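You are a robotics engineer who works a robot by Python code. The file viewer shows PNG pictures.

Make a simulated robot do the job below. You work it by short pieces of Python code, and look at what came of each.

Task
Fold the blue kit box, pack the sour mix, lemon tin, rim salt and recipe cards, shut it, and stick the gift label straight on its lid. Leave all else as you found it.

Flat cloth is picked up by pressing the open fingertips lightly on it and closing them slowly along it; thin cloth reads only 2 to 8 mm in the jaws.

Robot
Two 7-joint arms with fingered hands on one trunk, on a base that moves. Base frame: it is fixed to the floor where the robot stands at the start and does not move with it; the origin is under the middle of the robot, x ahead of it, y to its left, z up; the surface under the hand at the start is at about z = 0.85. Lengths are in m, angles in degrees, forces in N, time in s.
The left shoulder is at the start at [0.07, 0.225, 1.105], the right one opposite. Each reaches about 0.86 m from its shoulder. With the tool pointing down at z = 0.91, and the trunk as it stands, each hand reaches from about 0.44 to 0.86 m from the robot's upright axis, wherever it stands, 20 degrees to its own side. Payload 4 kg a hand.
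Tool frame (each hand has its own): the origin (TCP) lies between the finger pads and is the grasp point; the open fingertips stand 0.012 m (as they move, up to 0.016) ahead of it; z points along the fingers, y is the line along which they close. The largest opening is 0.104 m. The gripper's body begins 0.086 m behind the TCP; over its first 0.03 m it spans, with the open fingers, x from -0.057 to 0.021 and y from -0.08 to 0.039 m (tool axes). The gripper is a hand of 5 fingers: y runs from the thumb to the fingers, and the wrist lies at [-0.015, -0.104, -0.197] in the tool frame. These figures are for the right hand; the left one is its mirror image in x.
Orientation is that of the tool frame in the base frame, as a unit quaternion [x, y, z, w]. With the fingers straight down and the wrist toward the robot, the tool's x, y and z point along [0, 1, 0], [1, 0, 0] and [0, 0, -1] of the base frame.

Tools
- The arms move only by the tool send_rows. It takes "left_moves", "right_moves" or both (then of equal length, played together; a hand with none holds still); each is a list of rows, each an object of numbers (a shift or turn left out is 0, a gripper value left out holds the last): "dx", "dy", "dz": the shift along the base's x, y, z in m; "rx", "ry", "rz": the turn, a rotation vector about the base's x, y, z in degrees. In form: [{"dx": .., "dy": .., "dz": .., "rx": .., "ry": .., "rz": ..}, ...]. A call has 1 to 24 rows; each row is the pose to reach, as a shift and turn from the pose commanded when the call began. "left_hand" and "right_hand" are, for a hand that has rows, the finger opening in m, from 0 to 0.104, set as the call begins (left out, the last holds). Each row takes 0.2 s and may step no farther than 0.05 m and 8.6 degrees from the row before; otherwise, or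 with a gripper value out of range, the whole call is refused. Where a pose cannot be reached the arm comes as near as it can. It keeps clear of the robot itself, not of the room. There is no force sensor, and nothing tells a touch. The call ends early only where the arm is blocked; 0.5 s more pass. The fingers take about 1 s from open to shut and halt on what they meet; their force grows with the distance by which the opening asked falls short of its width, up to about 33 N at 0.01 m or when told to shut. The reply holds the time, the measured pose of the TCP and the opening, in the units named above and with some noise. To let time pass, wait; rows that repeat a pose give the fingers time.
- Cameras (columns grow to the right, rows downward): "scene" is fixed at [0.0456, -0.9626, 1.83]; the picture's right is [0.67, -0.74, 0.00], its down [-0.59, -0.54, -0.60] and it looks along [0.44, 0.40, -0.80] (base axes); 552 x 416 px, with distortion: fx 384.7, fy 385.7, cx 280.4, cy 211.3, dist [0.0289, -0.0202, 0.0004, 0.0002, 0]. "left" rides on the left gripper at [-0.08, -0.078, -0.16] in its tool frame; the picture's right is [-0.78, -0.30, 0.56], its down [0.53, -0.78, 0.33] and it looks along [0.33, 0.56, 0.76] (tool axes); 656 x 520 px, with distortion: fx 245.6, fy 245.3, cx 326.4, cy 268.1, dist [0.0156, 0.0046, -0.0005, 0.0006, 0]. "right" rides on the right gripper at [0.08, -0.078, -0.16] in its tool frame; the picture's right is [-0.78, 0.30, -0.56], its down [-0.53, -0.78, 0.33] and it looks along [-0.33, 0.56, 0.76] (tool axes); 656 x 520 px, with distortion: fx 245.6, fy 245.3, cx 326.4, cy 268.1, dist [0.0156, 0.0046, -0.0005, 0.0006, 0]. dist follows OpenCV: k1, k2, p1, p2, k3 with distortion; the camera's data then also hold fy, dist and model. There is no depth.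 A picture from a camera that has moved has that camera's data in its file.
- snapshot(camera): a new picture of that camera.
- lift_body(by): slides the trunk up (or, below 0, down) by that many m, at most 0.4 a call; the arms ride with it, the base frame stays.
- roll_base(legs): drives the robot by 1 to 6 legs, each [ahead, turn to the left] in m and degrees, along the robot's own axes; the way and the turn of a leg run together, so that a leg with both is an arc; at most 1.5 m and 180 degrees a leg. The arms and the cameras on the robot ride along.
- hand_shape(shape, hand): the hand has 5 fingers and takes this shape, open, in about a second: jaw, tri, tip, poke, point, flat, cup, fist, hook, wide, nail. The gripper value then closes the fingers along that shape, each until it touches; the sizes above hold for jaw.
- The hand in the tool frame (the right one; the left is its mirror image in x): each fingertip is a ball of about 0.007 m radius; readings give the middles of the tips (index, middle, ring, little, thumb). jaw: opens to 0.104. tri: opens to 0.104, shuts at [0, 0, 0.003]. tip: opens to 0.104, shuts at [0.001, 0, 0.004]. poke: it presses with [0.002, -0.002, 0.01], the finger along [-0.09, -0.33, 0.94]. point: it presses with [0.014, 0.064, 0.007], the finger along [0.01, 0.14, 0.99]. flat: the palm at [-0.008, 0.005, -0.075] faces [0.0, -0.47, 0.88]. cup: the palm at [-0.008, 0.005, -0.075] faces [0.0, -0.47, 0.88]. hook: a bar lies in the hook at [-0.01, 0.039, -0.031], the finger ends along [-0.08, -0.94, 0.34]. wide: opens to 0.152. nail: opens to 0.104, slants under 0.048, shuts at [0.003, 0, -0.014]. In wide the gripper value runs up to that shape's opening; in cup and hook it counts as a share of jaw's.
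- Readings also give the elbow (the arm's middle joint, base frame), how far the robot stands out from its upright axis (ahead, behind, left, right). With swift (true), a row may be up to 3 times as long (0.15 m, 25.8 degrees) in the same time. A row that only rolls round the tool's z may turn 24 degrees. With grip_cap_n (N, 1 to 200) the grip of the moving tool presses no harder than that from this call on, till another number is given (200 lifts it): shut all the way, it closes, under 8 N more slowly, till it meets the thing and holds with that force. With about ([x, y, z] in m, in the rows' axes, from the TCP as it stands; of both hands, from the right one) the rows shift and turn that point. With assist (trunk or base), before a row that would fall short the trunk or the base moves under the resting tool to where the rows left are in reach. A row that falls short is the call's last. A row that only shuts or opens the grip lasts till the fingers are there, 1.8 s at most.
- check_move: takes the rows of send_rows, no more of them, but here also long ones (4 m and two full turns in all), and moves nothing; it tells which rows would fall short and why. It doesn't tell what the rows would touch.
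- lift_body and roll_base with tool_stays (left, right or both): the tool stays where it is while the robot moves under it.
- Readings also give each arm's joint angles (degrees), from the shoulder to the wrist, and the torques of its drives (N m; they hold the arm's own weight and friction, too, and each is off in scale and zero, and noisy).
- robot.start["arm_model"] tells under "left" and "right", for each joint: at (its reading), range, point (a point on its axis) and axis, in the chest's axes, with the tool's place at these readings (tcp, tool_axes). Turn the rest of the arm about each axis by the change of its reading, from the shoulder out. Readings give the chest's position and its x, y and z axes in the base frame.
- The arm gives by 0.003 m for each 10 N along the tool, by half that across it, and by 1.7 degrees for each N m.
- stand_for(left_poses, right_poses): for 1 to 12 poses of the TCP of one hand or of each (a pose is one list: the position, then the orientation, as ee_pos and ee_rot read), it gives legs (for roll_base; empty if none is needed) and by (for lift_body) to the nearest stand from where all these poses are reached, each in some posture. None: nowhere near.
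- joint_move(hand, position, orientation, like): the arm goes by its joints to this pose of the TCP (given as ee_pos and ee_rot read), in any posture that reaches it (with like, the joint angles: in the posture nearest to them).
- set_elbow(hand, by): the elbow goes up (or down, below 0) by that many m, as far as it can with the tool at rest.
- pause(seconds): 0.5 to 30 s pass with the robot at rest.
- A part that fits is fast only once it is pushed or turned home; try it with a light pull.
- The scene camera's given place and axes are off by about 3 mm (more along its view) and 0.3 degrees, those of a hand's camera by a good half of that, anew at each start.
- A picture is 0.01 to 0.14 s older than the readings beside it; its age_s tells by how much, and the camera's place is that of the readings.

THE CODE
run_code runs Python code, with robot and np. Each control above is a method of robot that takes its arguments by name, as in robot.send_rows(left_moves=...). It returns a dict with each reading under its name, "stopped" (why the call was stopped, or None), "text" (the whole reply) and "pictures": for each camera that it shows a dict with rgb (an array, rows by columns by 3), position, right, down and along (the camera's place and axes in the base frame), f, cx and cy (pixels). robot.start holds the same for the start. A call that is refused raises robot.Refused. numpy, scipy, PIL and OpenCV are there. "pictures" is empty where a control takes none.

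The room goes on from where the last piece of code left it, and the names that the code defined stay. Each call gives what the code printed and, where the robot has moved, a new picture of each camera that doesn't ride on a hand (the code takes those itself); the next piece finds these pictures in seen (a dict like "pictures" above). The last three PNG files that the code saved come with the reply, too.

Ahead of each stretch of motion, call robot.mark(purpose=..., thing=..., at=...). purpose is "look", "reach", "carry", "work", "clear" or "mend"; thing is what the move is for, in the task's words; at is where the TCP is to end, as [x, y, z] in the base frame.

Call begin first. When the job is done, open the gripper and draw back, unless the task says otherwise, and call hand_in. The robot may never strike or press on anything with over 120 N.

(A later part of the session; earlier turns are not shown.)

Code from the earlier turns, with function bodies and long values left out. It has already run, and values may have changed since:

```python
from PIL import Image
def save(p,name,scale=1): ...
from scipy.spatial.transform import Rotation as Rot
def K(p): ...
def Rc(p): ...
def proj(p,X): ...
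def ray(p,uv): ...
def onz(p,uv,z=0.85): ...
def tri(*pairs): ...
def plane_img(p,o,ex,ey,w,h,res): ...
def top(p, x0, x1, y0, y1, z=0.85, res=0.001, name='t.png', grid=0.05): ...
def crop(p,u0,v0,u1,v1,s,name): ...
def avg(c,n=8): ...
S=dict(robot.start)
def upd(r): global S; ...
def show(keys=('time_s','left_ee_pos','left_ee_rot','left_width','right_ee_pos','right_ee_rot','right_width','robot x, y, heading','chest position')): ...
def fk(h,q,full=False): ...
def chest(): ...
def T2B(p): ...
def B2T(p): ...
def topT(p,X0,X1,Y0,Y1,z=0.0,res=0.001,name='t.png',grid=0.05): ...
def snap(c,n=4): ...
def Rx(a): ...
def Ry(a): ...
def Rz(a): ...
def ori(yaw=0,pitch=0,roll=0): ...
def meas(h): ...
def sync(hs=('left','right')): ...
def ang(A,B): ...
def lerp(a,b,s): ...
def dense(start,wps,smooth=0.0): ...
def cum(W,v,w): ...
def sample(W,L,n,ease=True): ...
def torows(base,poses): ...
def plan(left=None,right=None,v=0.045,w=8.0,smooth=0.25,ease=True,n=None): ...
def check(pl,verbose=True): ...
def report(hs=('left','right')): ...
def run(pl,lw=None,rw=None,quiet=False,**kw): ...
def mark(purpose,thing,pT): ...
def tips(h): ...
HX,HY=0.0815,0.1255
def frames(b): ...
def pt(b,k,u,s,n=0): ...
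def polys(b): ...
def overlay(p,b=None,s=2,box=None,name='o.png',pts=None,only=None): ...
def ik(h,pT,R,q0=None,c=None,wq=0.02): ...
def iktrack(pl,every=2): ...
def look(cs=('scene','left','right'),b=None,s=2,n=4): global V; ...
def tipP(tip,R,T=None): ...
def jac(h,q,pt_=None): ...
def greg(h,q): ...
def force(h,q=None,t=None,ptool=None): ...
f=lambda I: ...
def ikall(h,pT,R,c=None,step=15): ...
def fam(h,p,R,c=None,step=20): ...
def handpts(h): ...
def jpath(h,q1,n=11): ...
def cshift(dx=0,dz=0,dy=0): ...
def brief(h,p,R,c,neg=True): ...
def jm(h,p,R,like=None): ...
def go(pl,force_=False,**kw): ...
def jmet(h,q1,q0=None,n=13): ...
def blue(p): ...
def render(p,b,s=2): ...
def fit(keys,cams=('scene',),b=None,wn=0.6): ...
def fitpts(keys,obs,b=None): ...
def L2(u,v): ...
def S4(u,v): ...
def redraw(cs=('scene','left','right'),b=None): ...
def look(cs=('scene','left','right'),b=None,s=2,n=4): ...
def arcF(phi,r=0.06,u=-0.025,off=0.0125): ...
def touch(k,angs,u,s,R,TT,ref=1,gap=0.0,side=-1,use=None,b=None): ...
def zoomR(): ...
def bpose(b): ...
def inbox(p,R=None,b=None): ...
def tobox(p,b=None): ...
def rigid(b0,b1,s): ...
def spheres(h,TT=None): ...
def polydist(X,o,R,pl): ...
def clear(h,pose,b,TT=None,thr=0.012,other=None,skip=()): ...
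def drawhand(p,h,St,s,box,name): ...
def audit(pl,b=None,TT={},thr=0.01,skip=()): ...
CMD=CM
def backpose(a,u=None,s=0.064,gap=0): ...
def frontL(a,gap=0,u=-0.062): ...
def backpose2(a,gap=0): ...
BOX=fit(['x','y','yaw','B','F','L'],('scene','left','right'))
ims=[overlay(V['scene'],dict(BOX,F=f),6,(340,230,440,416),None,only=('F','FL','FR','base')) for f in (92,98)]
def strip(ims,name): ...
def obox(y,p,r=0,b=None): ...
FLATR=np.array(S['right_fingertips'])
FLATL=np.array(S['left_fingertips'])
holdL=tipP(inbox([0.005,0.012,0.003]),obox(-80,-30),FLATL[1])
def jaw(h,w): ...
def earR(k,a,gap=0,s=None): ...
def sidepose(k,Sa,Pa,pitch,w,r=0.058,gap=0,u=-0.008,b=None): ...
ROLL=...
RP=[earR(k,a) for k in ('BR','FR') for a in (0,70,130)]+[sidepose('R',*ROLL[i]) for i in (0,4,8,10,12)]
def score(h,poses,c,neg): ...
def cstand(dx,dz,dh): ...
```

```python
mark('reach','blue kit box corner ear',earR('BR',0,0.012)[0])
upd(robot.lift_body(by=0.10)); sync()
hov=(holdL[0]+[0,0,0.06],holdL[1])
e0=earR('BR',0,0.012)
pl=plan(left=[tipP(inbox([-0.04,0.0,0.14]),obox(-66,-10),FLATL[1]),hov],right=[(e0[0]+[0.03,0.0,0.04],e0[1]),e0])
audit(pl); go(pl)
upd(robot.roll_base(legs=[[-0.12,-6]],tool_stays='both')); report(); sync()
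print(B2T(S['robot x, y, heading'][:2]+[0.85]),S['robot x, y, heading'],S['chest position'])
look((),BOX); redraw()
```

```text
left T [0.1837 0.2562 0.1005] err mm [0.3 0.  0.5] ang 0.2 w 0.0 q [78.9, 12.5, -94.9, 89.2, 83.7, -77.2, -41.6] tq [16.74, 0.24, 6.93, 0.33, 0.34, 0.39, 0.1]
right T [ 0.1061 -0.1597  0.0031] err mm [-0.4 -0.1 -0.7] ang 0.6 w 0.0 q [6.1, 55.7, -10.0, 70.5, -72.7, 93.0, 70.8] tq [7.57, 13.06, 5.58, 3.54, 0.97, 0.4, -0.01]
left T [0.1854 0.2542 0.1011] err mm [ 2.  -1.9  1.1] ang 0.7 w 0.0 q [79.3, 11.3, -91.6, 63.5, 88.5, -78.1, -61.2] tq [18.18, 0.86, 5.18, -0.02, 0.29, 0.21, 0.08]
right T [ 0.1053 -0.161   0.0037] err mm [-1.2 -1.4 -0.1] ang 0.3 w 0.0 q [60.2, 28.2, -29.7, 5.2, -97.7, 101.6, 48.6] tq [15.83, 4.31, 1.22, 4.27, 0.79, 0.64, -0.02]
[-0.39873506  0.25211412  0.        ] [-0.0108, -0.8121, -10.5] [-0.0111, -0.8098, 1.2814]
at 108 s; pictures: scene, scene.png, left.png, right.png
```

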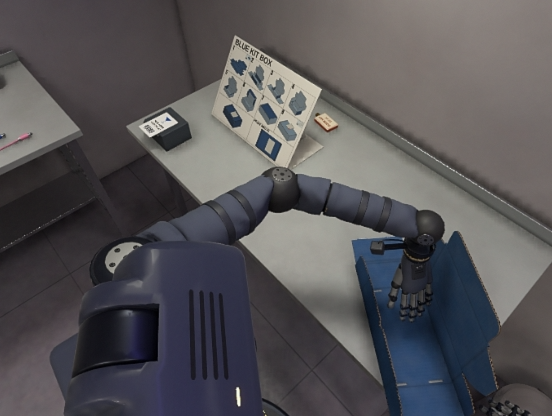

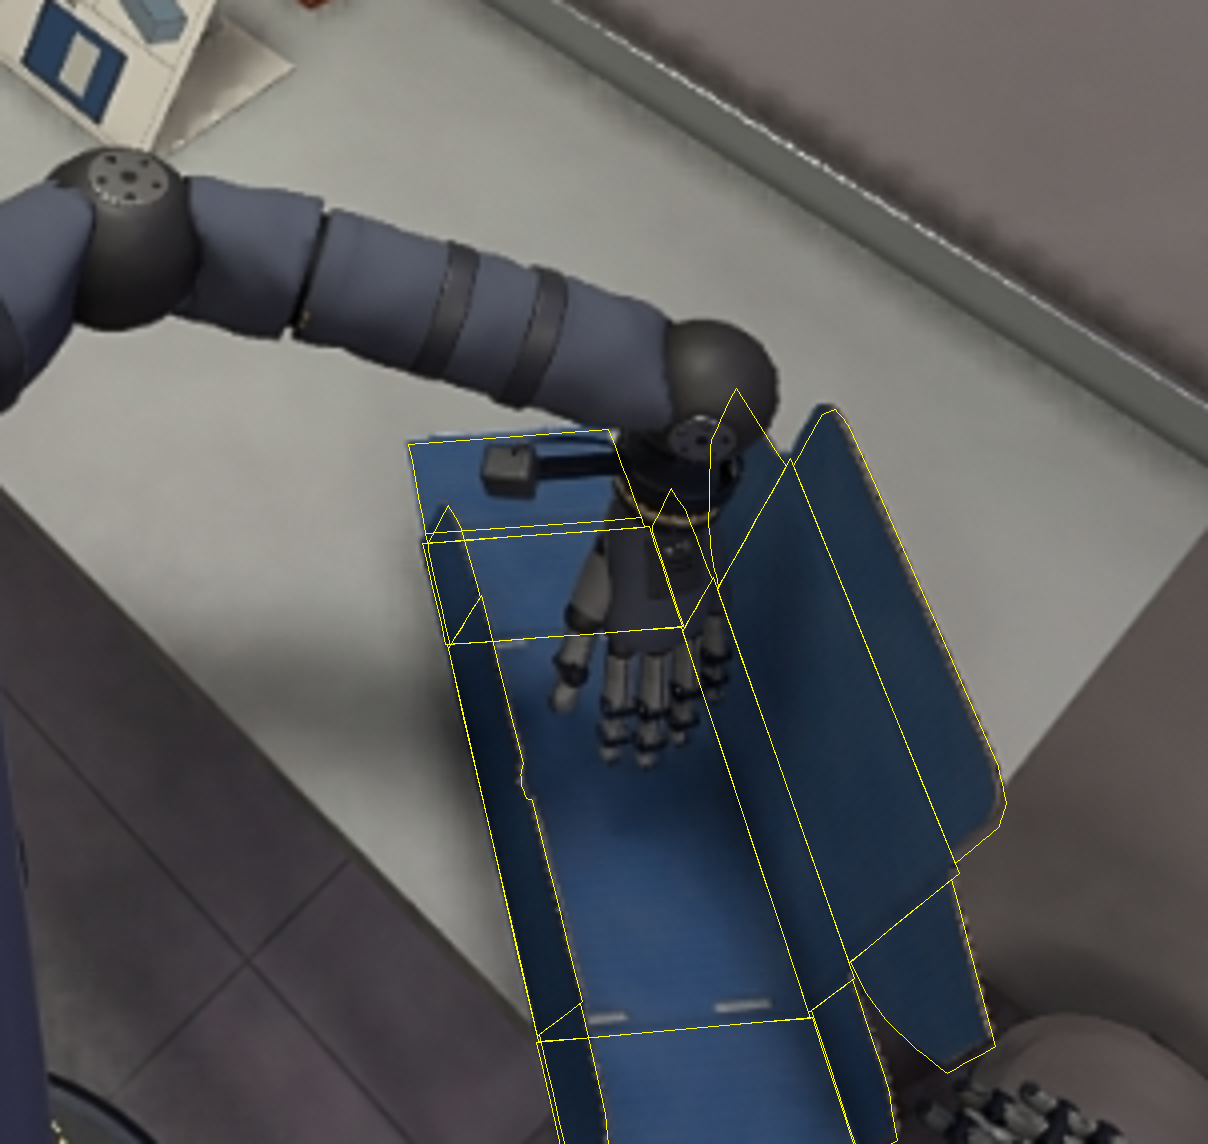

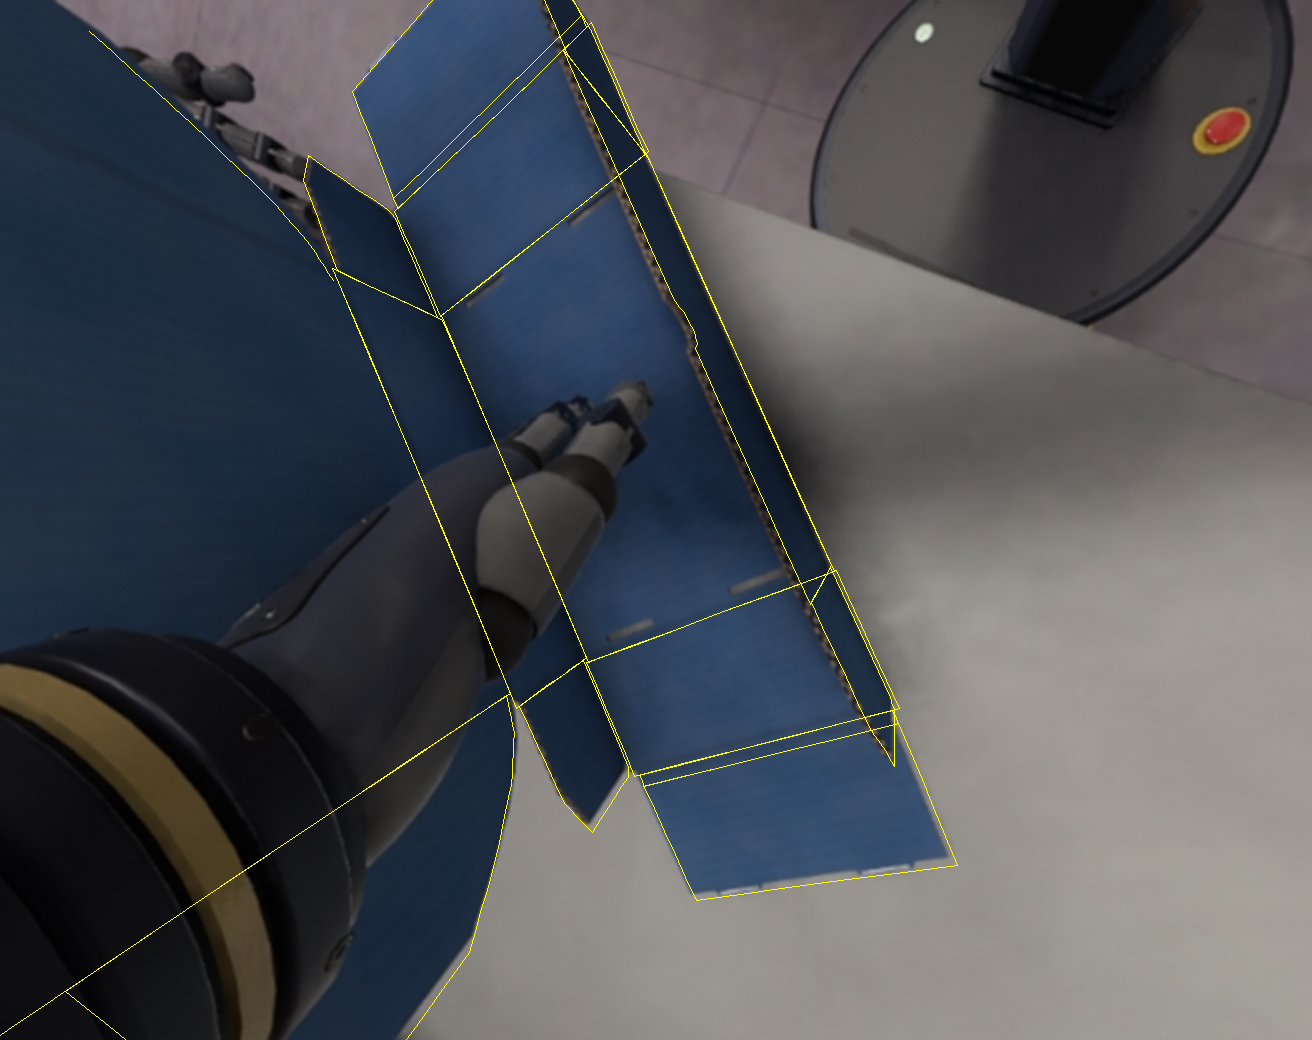

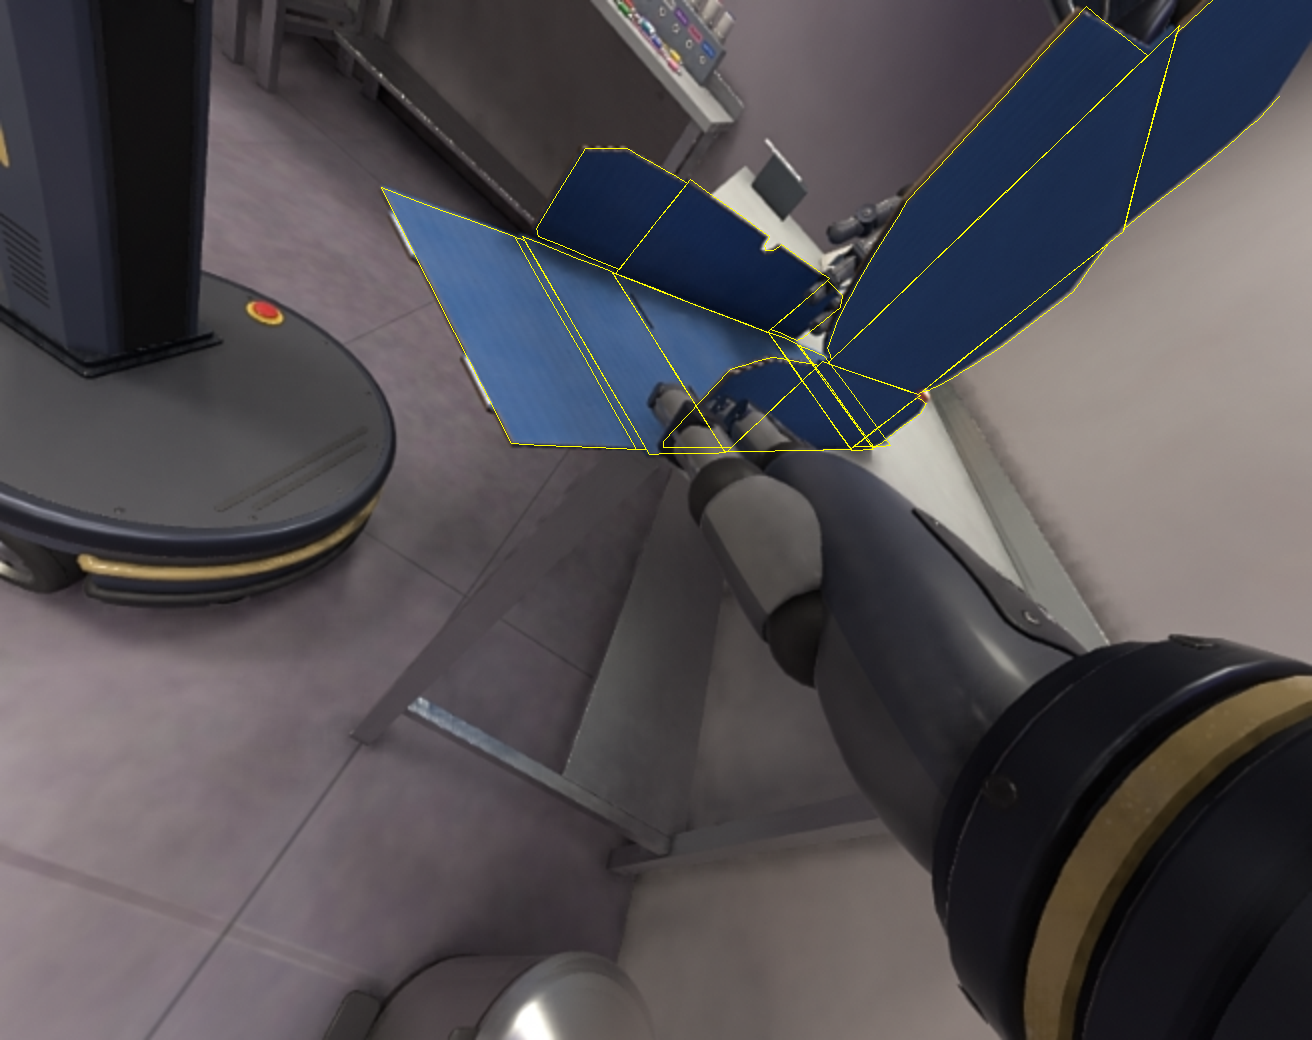

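```python
FLATR=np.array(S['right_fingertips'])
mark('reach','blue kit box',holdL[0])
go(plan(left=[holdL],v=0.03)); print(force('left'),S['left_fingertips'])
angs=[2,14,29,44,59,74,88,102,115,126,131]
ps=[earR('BR',a) for a in angs]
audit({'right':ps},[dict(BOX,BR=a) for a in angs],thr=0.006,skip=('BR',))
mark('work','blue kit box corner ear',ps[-1][0])
go({'right':ps}); print(force('right'))
BOX['BR']=130
look(('scene','left','right'),BOX)
```

```text
left T [0.1825 0.2561 0.0412] err mm [-0.9 -0.1  1.2] ang 0.8 w 0.0 q [73.5, 9.7, -92.4, 58.8, 85.3, -73.3, -63.4] tq [15.04, -0.59, 3.05, 0.49, 0.3, 0.23, -0.07]
[-0.4  0.4  7.9] [[-0.0121, 0.0978, -0.0249], [0.0108, 0.1069, -0.02], [0.033, 0.097, -0.024], [0.0548, 0.0764, -0.0355], [-0.0411, 0.0557, -0.0475]]
right T [ 0.0174 -0.0032  0.0193] err mm [-1.7  0.4  1.8] ang 0.1 w 0.0 q [-2.0, 38.0, -10.0, 112.7, -122.1, 63.3, 149.2] tq [6.08, 5.18, 4.57, 5.38, 0.32, -1.04, -0.08]
[-2.6 -1.1  1. ]
at 112 s; pictures: scene, scene.png, left.png, right.png
```

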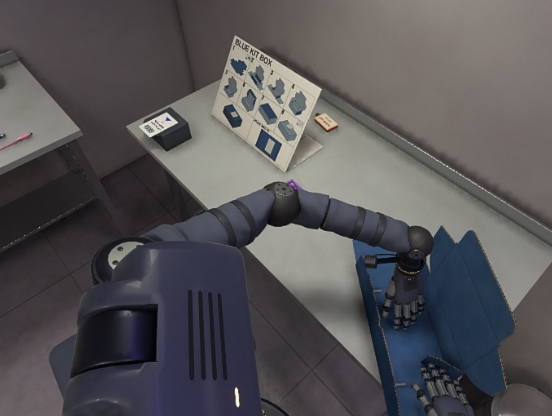

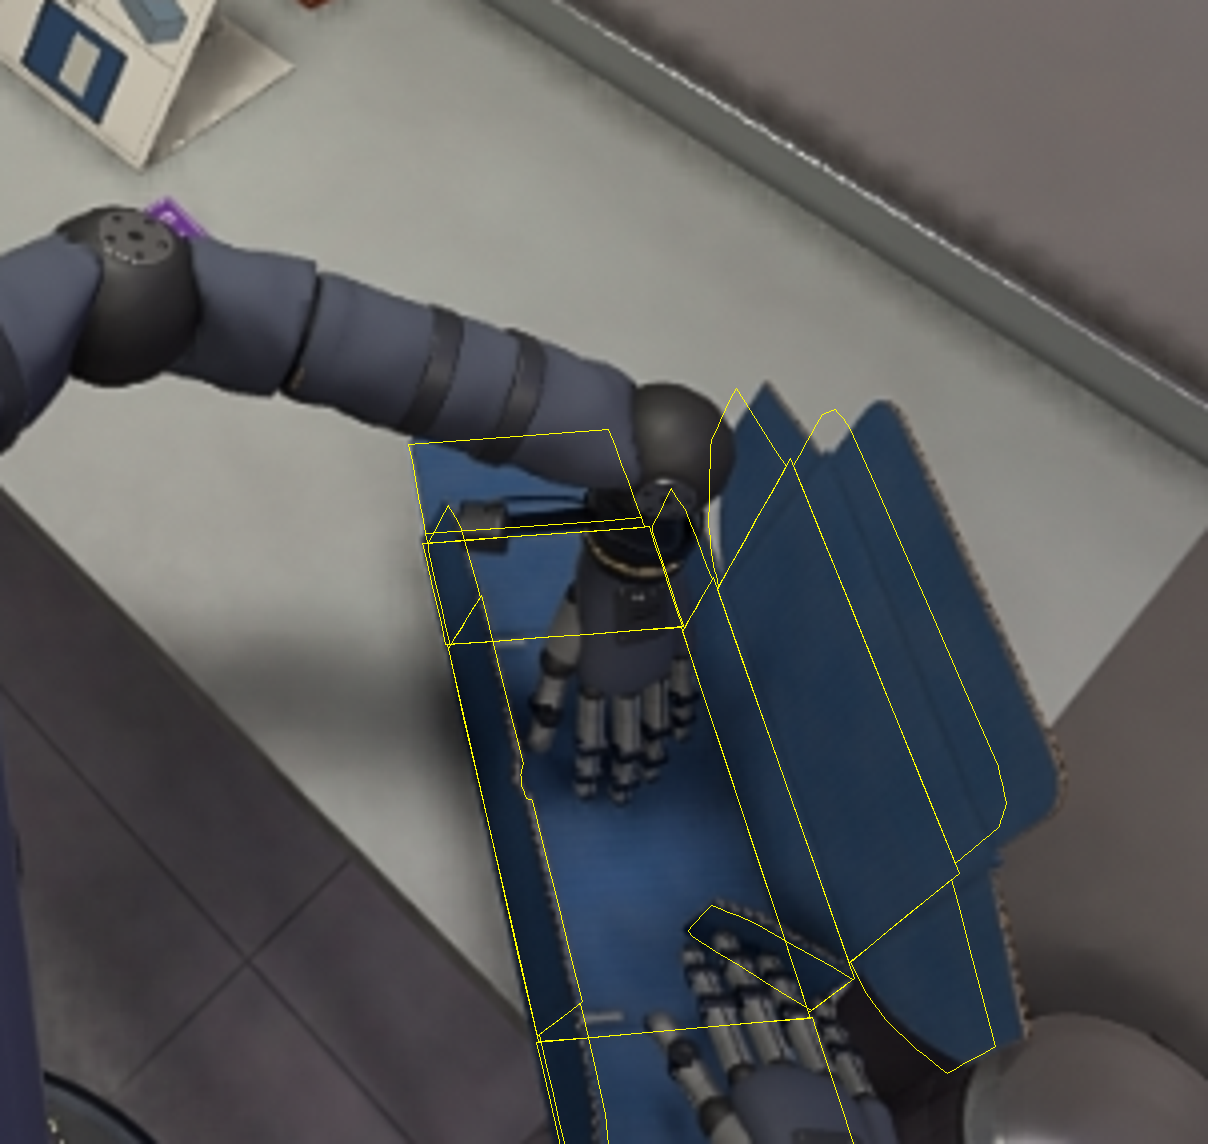

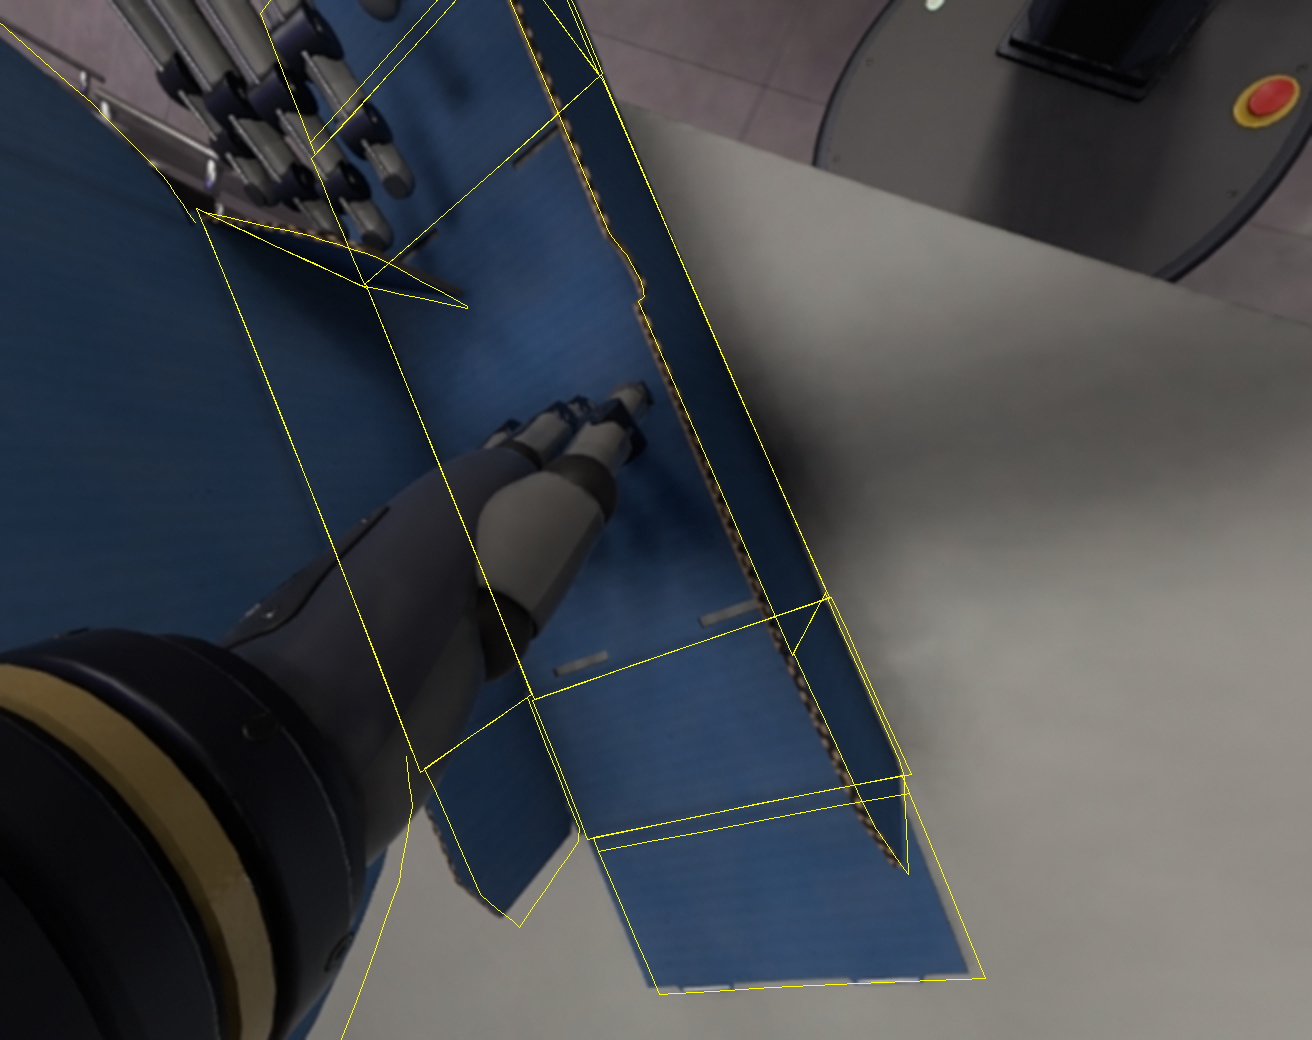

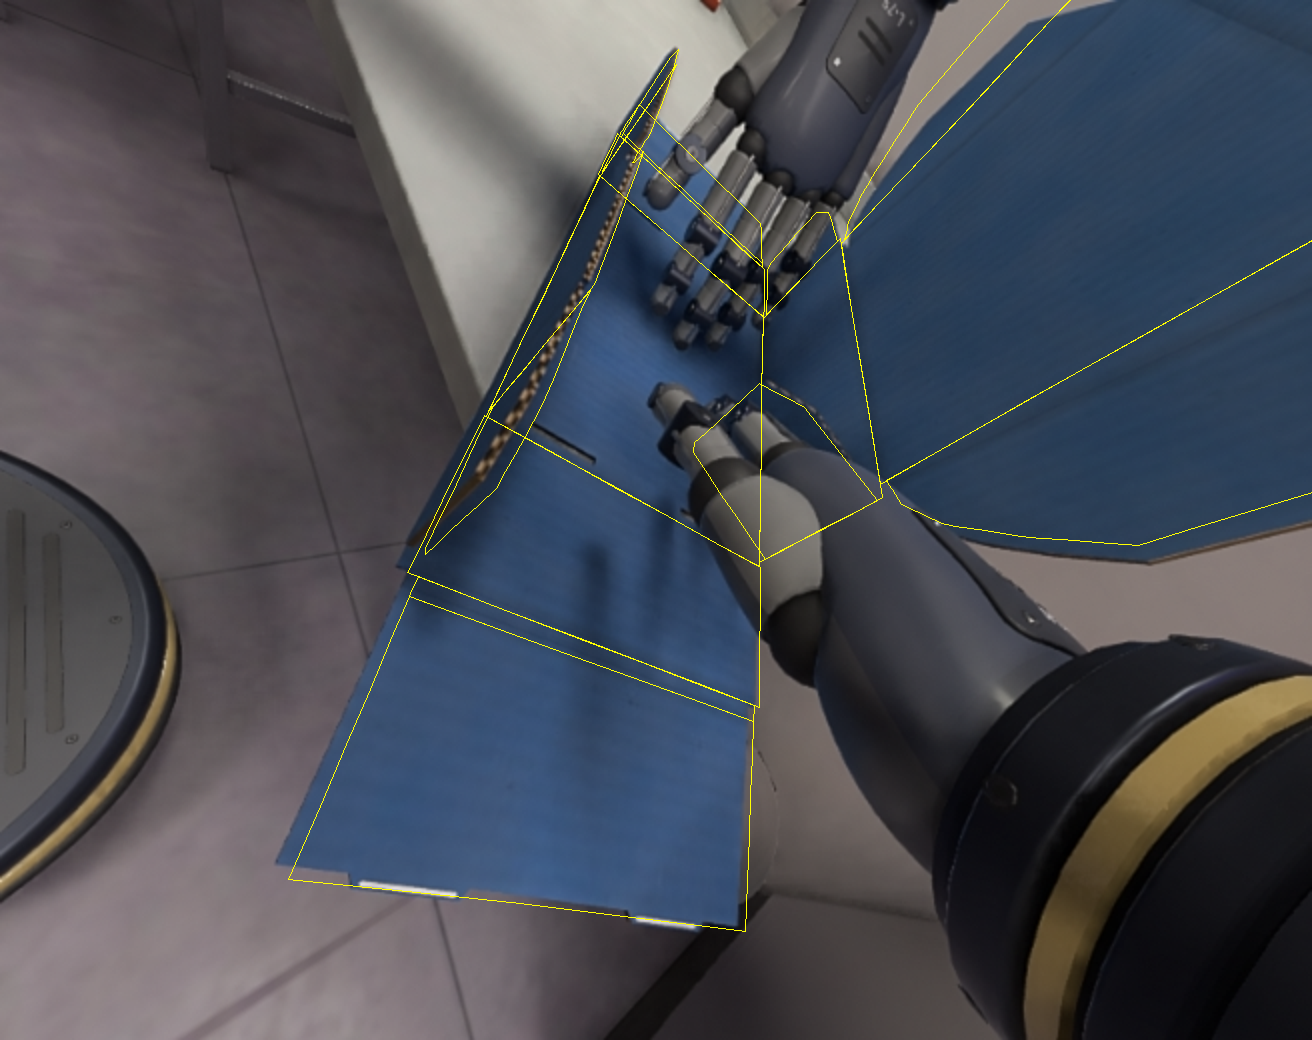

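```python
f0=earR('FR',0,0.008)
m1=earR('BR',95); m2=tipP(inbox([0.005,-0.165,0.075]),obox(80,10),FLATR[1]); m3=tipP(inbox([-0.06,-0.19,0.108]),obox(68,16),FLATR[1])
pl=plan(right=[m1,m2,m3,(f0[0]+[-0.004,0,0.055],f0[1]),f0],v=0.04)
audit(pl,dict(BOX,BR=88,F=95)); print(check(pl,False)['text'].split('\n')[0])
angs=[2,14,29,44,59,74,88,102,115,126,131]
ps=[earR('FR',a) for a in angs]
print(check({'right':pl['right']+ps},False)['text'].split('\n')[0]); iktrack({'right':pl['right']+ps},3)
audit({'right':ps},[dict(BOX,FR=a,BR=88) for a in angs],thr=0.006,skip=('FR',))
```

```text
right 0 {'BR': ('link', -9)}
right 1 {'BR': ('link', -6)}
every row is in reach
every row is in reach
right 0 [  -1   39  -10  110 -117   63  143] e 0.0 0.0 elbow [-0.35 -0.18  0.17] wrist [-0.05 -0.11  0.2 ]
right 3 [ -22   39    8  122 -112   59  140] e 0.0 0.0 elbow [-0.44 -0.18  0.19] wrist [-0.14 -0.14  0.21]
right 6 [ -49   17   12  143 -132   47  145] e 0.0 0.0 elbow [-0.58 -0.05  0.21] wrist [-0.27 -0.06  0.22]
right 9 [ -53    9    4  135 -138   33  138] e 0.0 0.0 elbow [-0.6  -0.01  0.22] wrist [-0.3  -0.02  0.15]
right 12 [ -41   21    8  131 -130   46  142] e 0.0 0.0 elbow [-0.55 -0.08  0.19] wrist [-0.24 -0.07  0.17]
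right 15 [ -22   33    3  122 -121   60  140] e 0.0 0.0 elbow [-0.45 -0.15  0.17] wrist [-0.14 -0.11  0.19]
right 18 [  -3   37   -7  112 -114   73  132] e 0.0 0.0 elbow [-0.36 -0.17  0.17] wrist [-0.06 -0.11  0.21]
right 20 [   4   37  -11  109 -113   78  129] e 0.0 0.0 elbow [-0.33 -0.17  0.17] wrist [-0.03 -0.1   0.22]
right 7 {'BR': ('ring', 3)}
right 8 {'BR': ('link', 0)}
right 9 {'BR': ('lit', -7)}
right 10 {'BR': ('link', -9)}
at 112 s; pictures: scene
```

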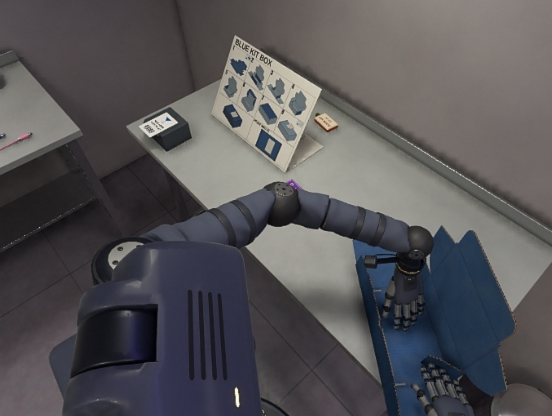

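```python
mark('reach','blue kit box corner ear',f0[0])
go(pl)
BOX.update(BR=88,F=95)
look(('scene','left','right'),BOX)
```

```text
right T [-0.1551  0.0554 -0.0011] err mm [-0.8  0.9 -0.5] ang 0.4 w 0.0 q [-53.5, 10.9, 2.7, 134.6, -139.6, 31.9, 140.7] tq [-5.01, 1.24, 0.94, 7.42, 0.43, -0.78, -0.08]
at 115 s; pictures: scene, scene.png, left.png, right.png
```

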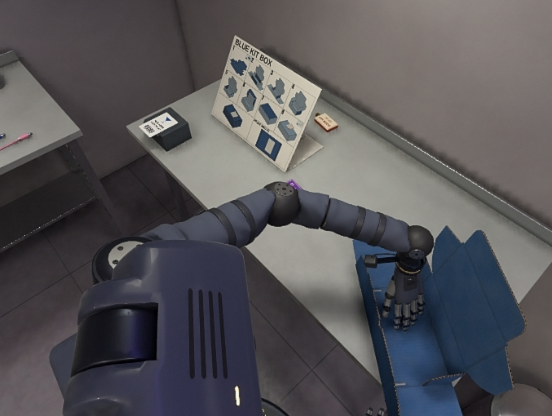

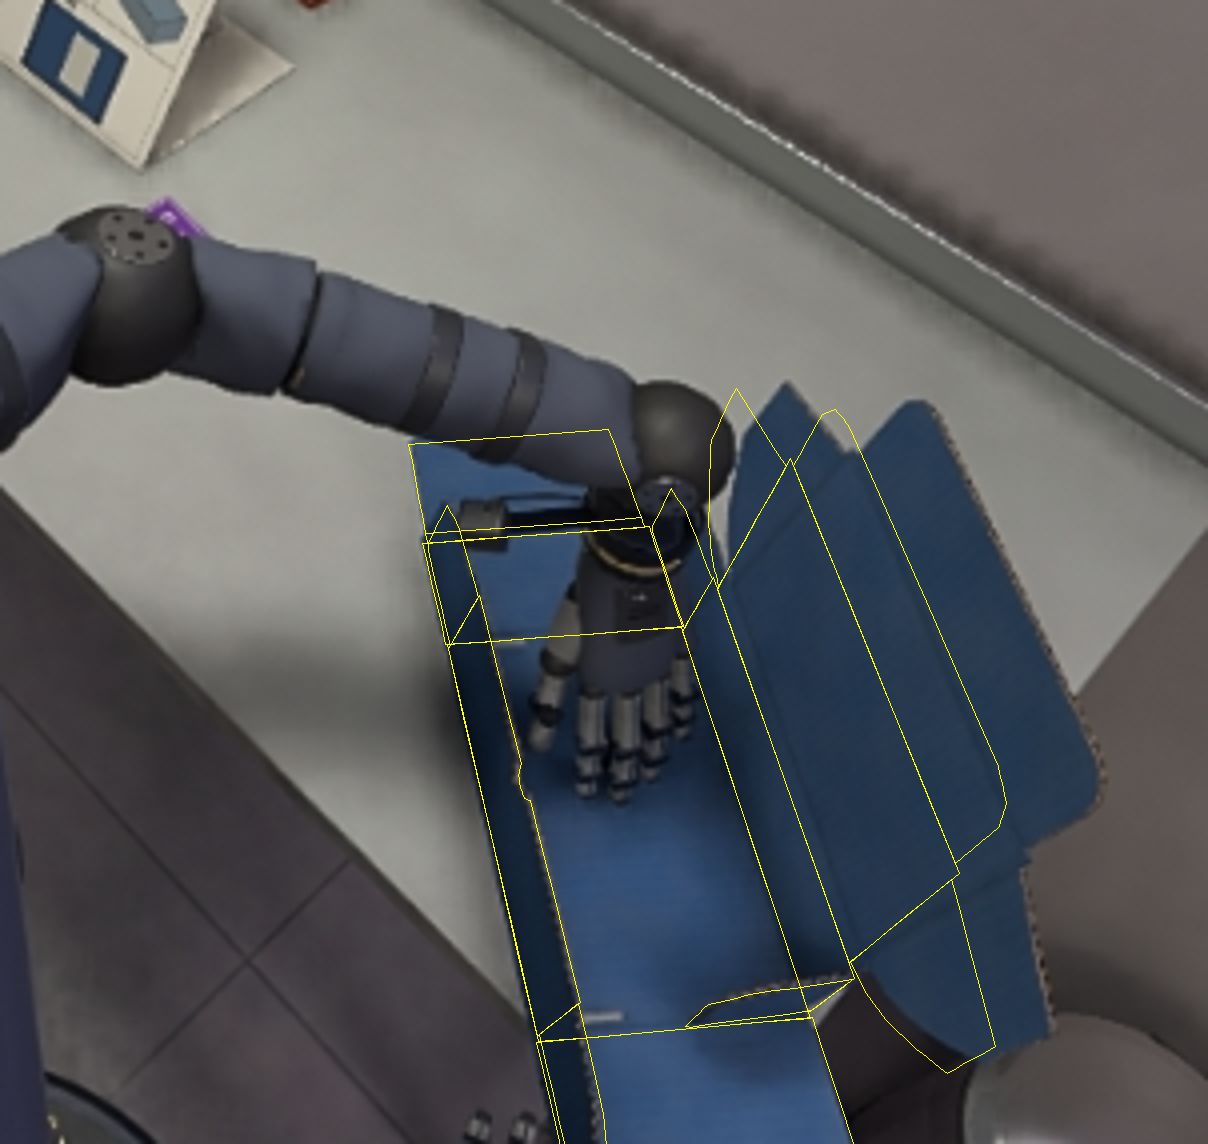

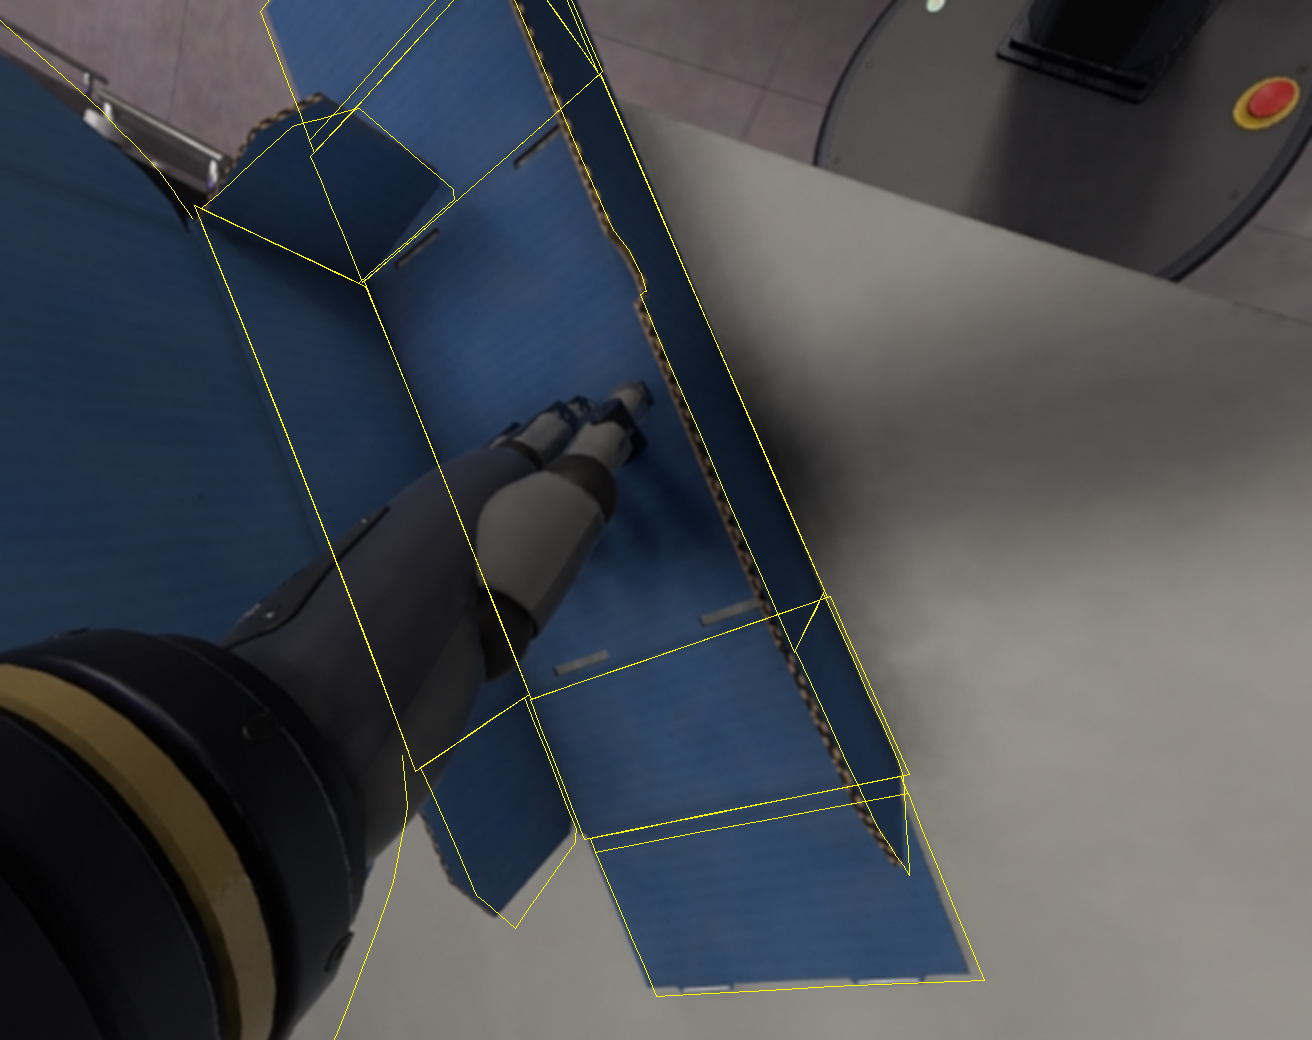

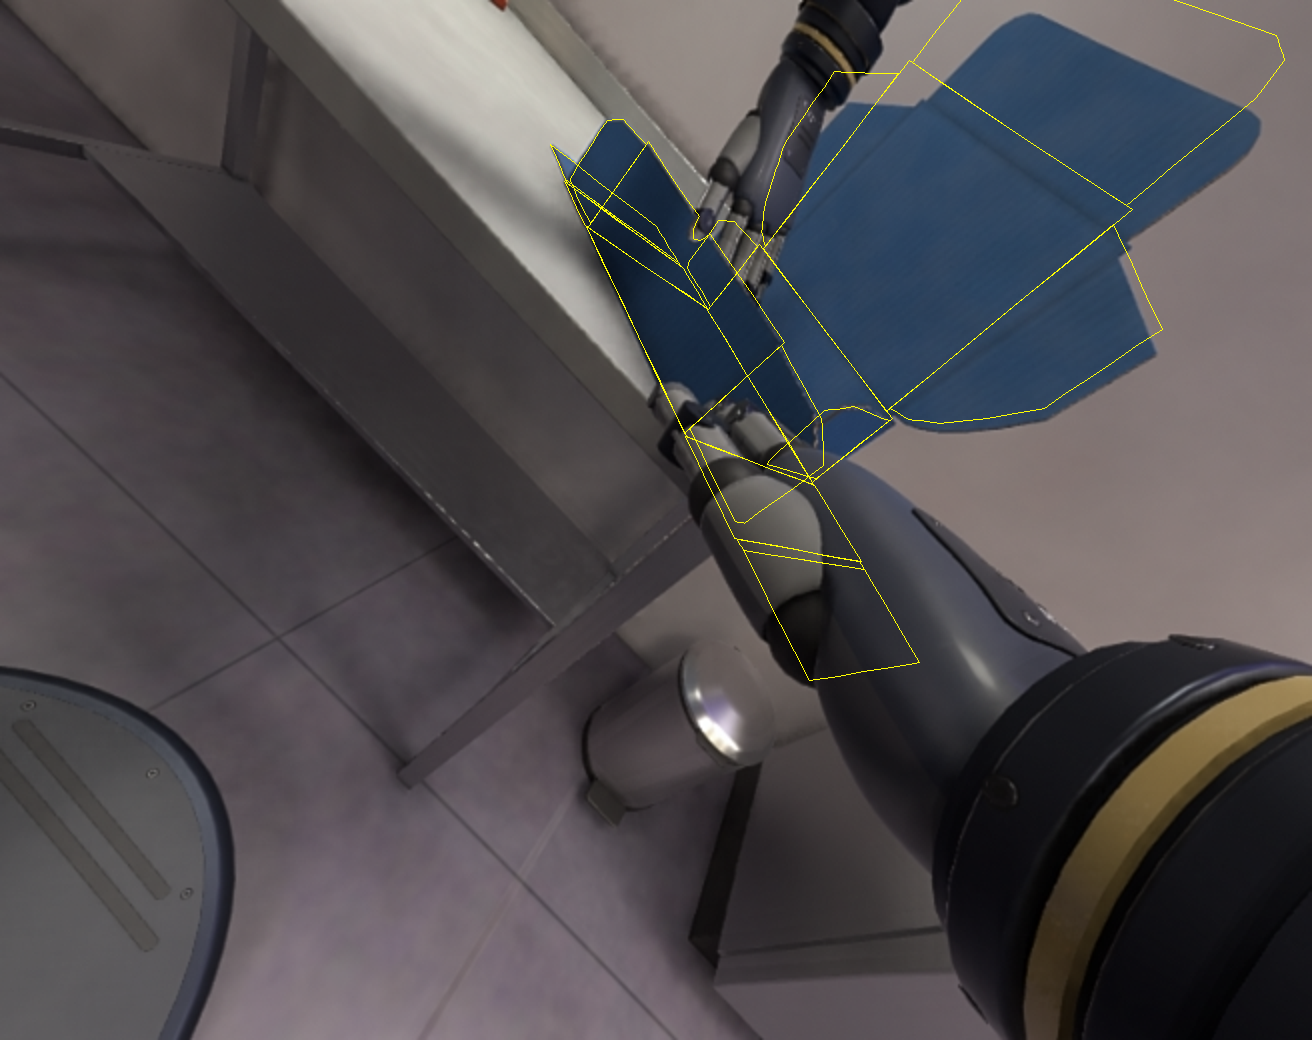

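```python
BOX=fit(['B','L','x','y','yaw'],('scene','right'),b=dict(BOX,B=82))
BOX=fitpts(['BR'],[('left','BR',0.061,0.077,L2(320,95)),('left','BR',0.0725,0.054,L2(255,130)),('scene','BR',0.061,0.077,S4(722,1003))])
overlay(V['left'],BOX,4,(60,0,340,200),'c.png'); overlay(V['scene'],BOX,6,(370,220,552,416),'c2.png')
```

```text
{'B': 83.2, 'L': 1.6, 'x': 0.1367, 'y': 0.1565, 'yaw': -37.8} 10711
{'BR': 86.2} [-2.3  1.8 -0.6 -0.8  2.2 -0.8]
at 115 s; pictures: c.png, c2.png
```

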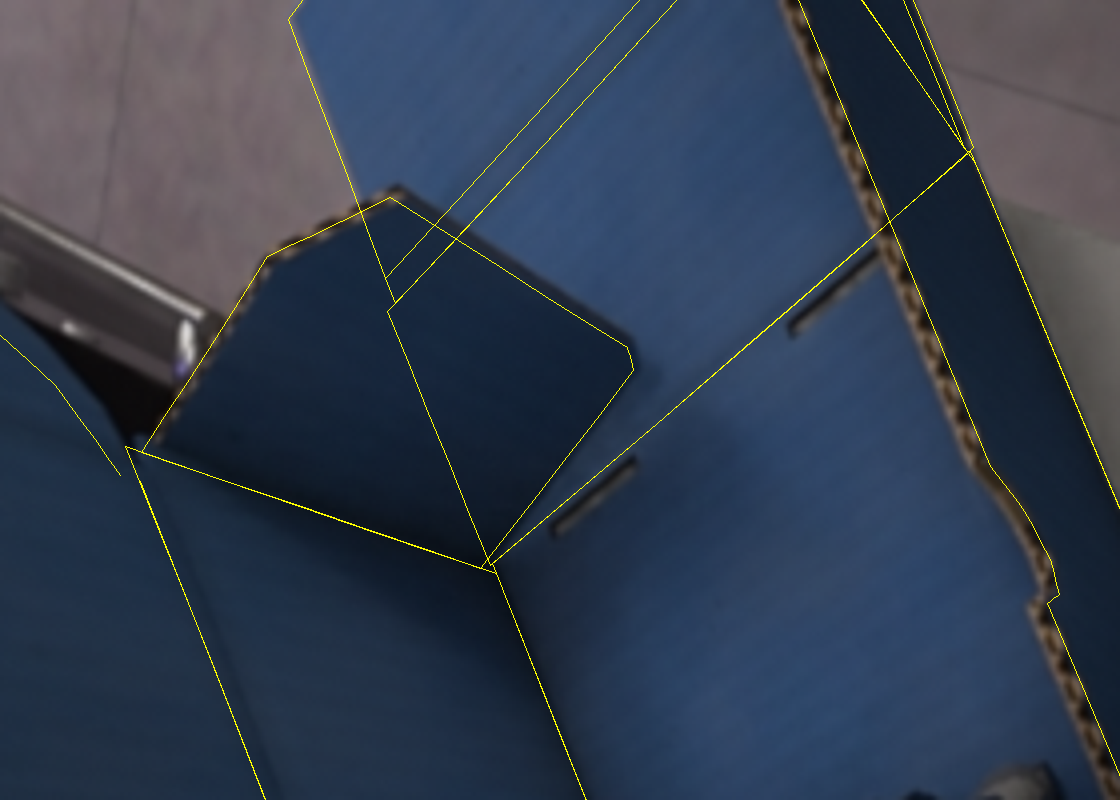

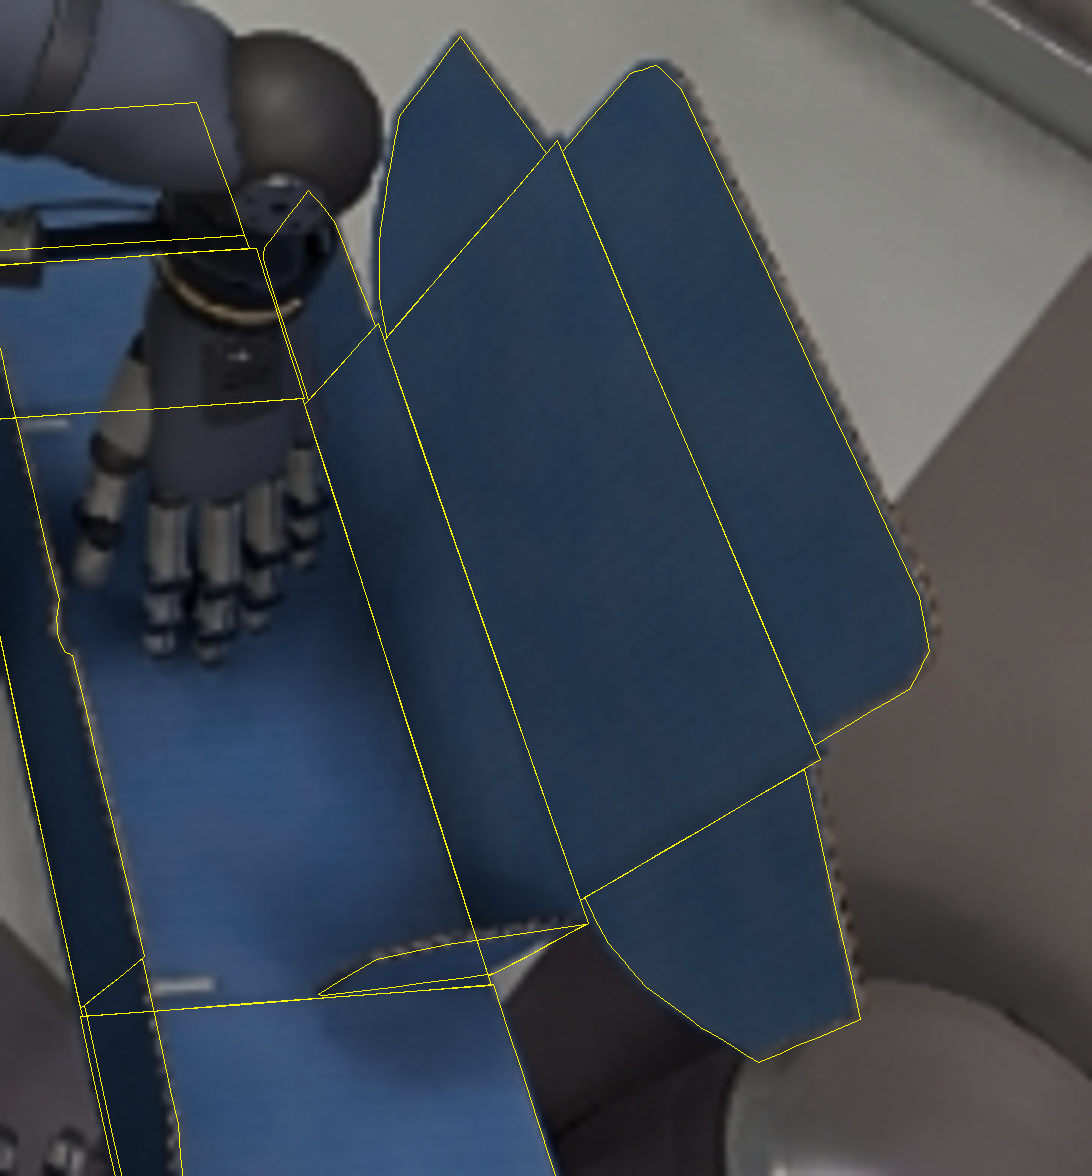

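```python
FLATR=np.array(S['right_fingertips'])
def rollhand(R,a,h='right'):
    d=R@np.array([0,0.88,0.47]); return Rot.from_rotvec(d/np.linalg.norm(d)*np.radians(a)).as_matrix()@R
def earFR(a,gap=0):
    y=np.interp(a,[0,60,100,140],[58,75,94,112]); p=np.interp(a,[0,60,140],[18,10,0]); ss=np.interp(a,[0,60,140],[0.058,0.052,0.046]); ro=np.interp(a,[50,125],[0,-28])
    return touch('FR',{'FR':a,'F':np.interp(a,[0,40,100,130],[96,94,92,88])},0.05,ss,rollhand(obox(y,p),ro),FLATR,gap=gap,use=[0,1,2])
ps=[earFR(a) for a in angs]
audit({'right':ps},[dict(BOX,FR=a,F=92) for a in angs],thr=0.008)
print(check({'right':ps},False)['text'].split('\n')[0])
```

```text
right 0 {'FR': ('ring', -3)}
right 1 {'FR': ('ring', -2)}
right 2 {'FR': ('ring', -1)}
right 3 {'FR': ('ring', -1)}
right 4 {'FR': ('mid', 0)}
right 5 {'FR': ('mid', 0)}
right 6 {'FR': ('mid', 0)}
right 7 {'FR': ('mid', 0)}
right 8 {'FR': ('mid', -1), 'BR': ('lit', 0)}
right 9 {'FR': ('mid', -2)}
right 10 {'FR': ('mid', -2)}
every row is in reach
at 115 s; pictures: scene
```

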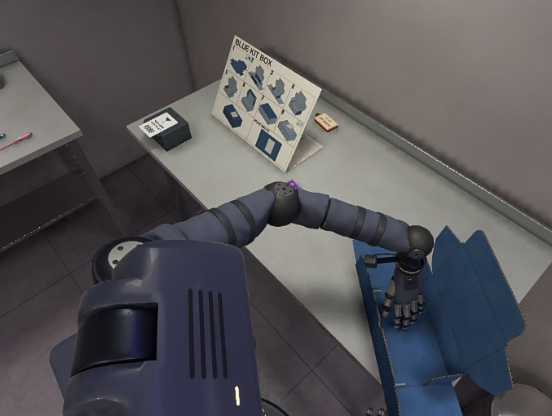

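```python
mark('work','blue kit box corner ear',ps[-1][0])
go({'right':ps}); print(force('right'))
BOX.update(FR=130,F=90)
look((),BOX)
def zooms(b=None,lb=(60,0,400,260),rb=(150,50,500,350),sb=(340,220,552,416)):
    b=b or BOX
    overlay(V['scene'],b,5,sb,'scene.png'); overlay(V['left'],b,3.5,lb,'left.png'); overlay(V['right'],b,3.5,rb,'right.png')
zooms()
```

```text
Traceback (most recent call last):
  File "code68", line 3, in <module>
    go({'right':ps}); print(force('right'))
    ~~^^^^^^^^^^^^^^
  File "code26", line 12, in go
    return _run(pl,**kw)
  File "code11", line 71, in run
    r=upd(robot.send_rows(**a))
          ~~~~~~~~~~~~~~~^^^^^
Refused: row 6 steps farther than a row can; nothing moved
at 115 s; pictures: scene
```

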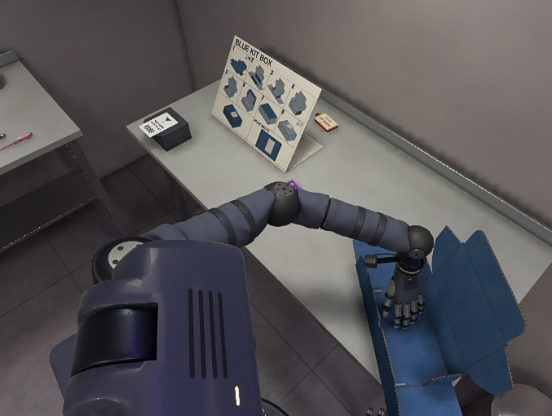

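```python
def refine(pl,v=0.048,w=8.4):
    hs=list(pl); out={h:[] for h in hs}; prev={h:CMD[h] for h in hs}
    for i in range(len(pl[hs[0]])):
        k=int(np.ceil(max(max(np.linalg.norm(pl[h][i][0]-prev[h][0])/v,ang(prev[h][1],pl[h][i][1])/w) for h in hs)+1e-9))
        for h in hs:
            out[h]+=[lerp(prev[h],pl[h][i],(j+1)/k) for j in range(k)]; prev[h]=pl[h][i]
    return out
_go=go
def go(pl,**kw): return _go(refine(pl),**kw)
angs=[2,14,29,44,57,68,79,90,100,110,119,127,131]
ps=[earFR(a) for a in angs]; print(len(refine({'right':ps})['right']))
mark('work','blue kit box corner ear',ps[-1][0])
go({'right':ps}); print(force('right'))
BOX.update(FR=130,F=90)
look((),BOX)
def zooms(b=None,lb=(60,0,400,260),rb=(150,50,500,350),sb=(340,220,552,416)):
    b=b or BOX
    overlay(V['scene'],b,5,sb,'scene.png'); overlay(V['left'],b,3.5,lb,'left.png'); overlay(V['right'],b,3.5,rb,'right.png')
zooms()
```

```text
13
right T [0.0291 0.     0.0348] err mm [ 0.2  1.  -0.3] ang 0.2 w 0.0 q [0.7, 41.3, -13.7, 114.6, -116.4, 64.6, 106.7] tq [6.32, 5.73, 4.92, 5.27, 0.59, -0.82, 0.01]
[-1.  -1.1 -0.6]
at 118 s; pictures: scene, scene.png, left.png, right.png
```

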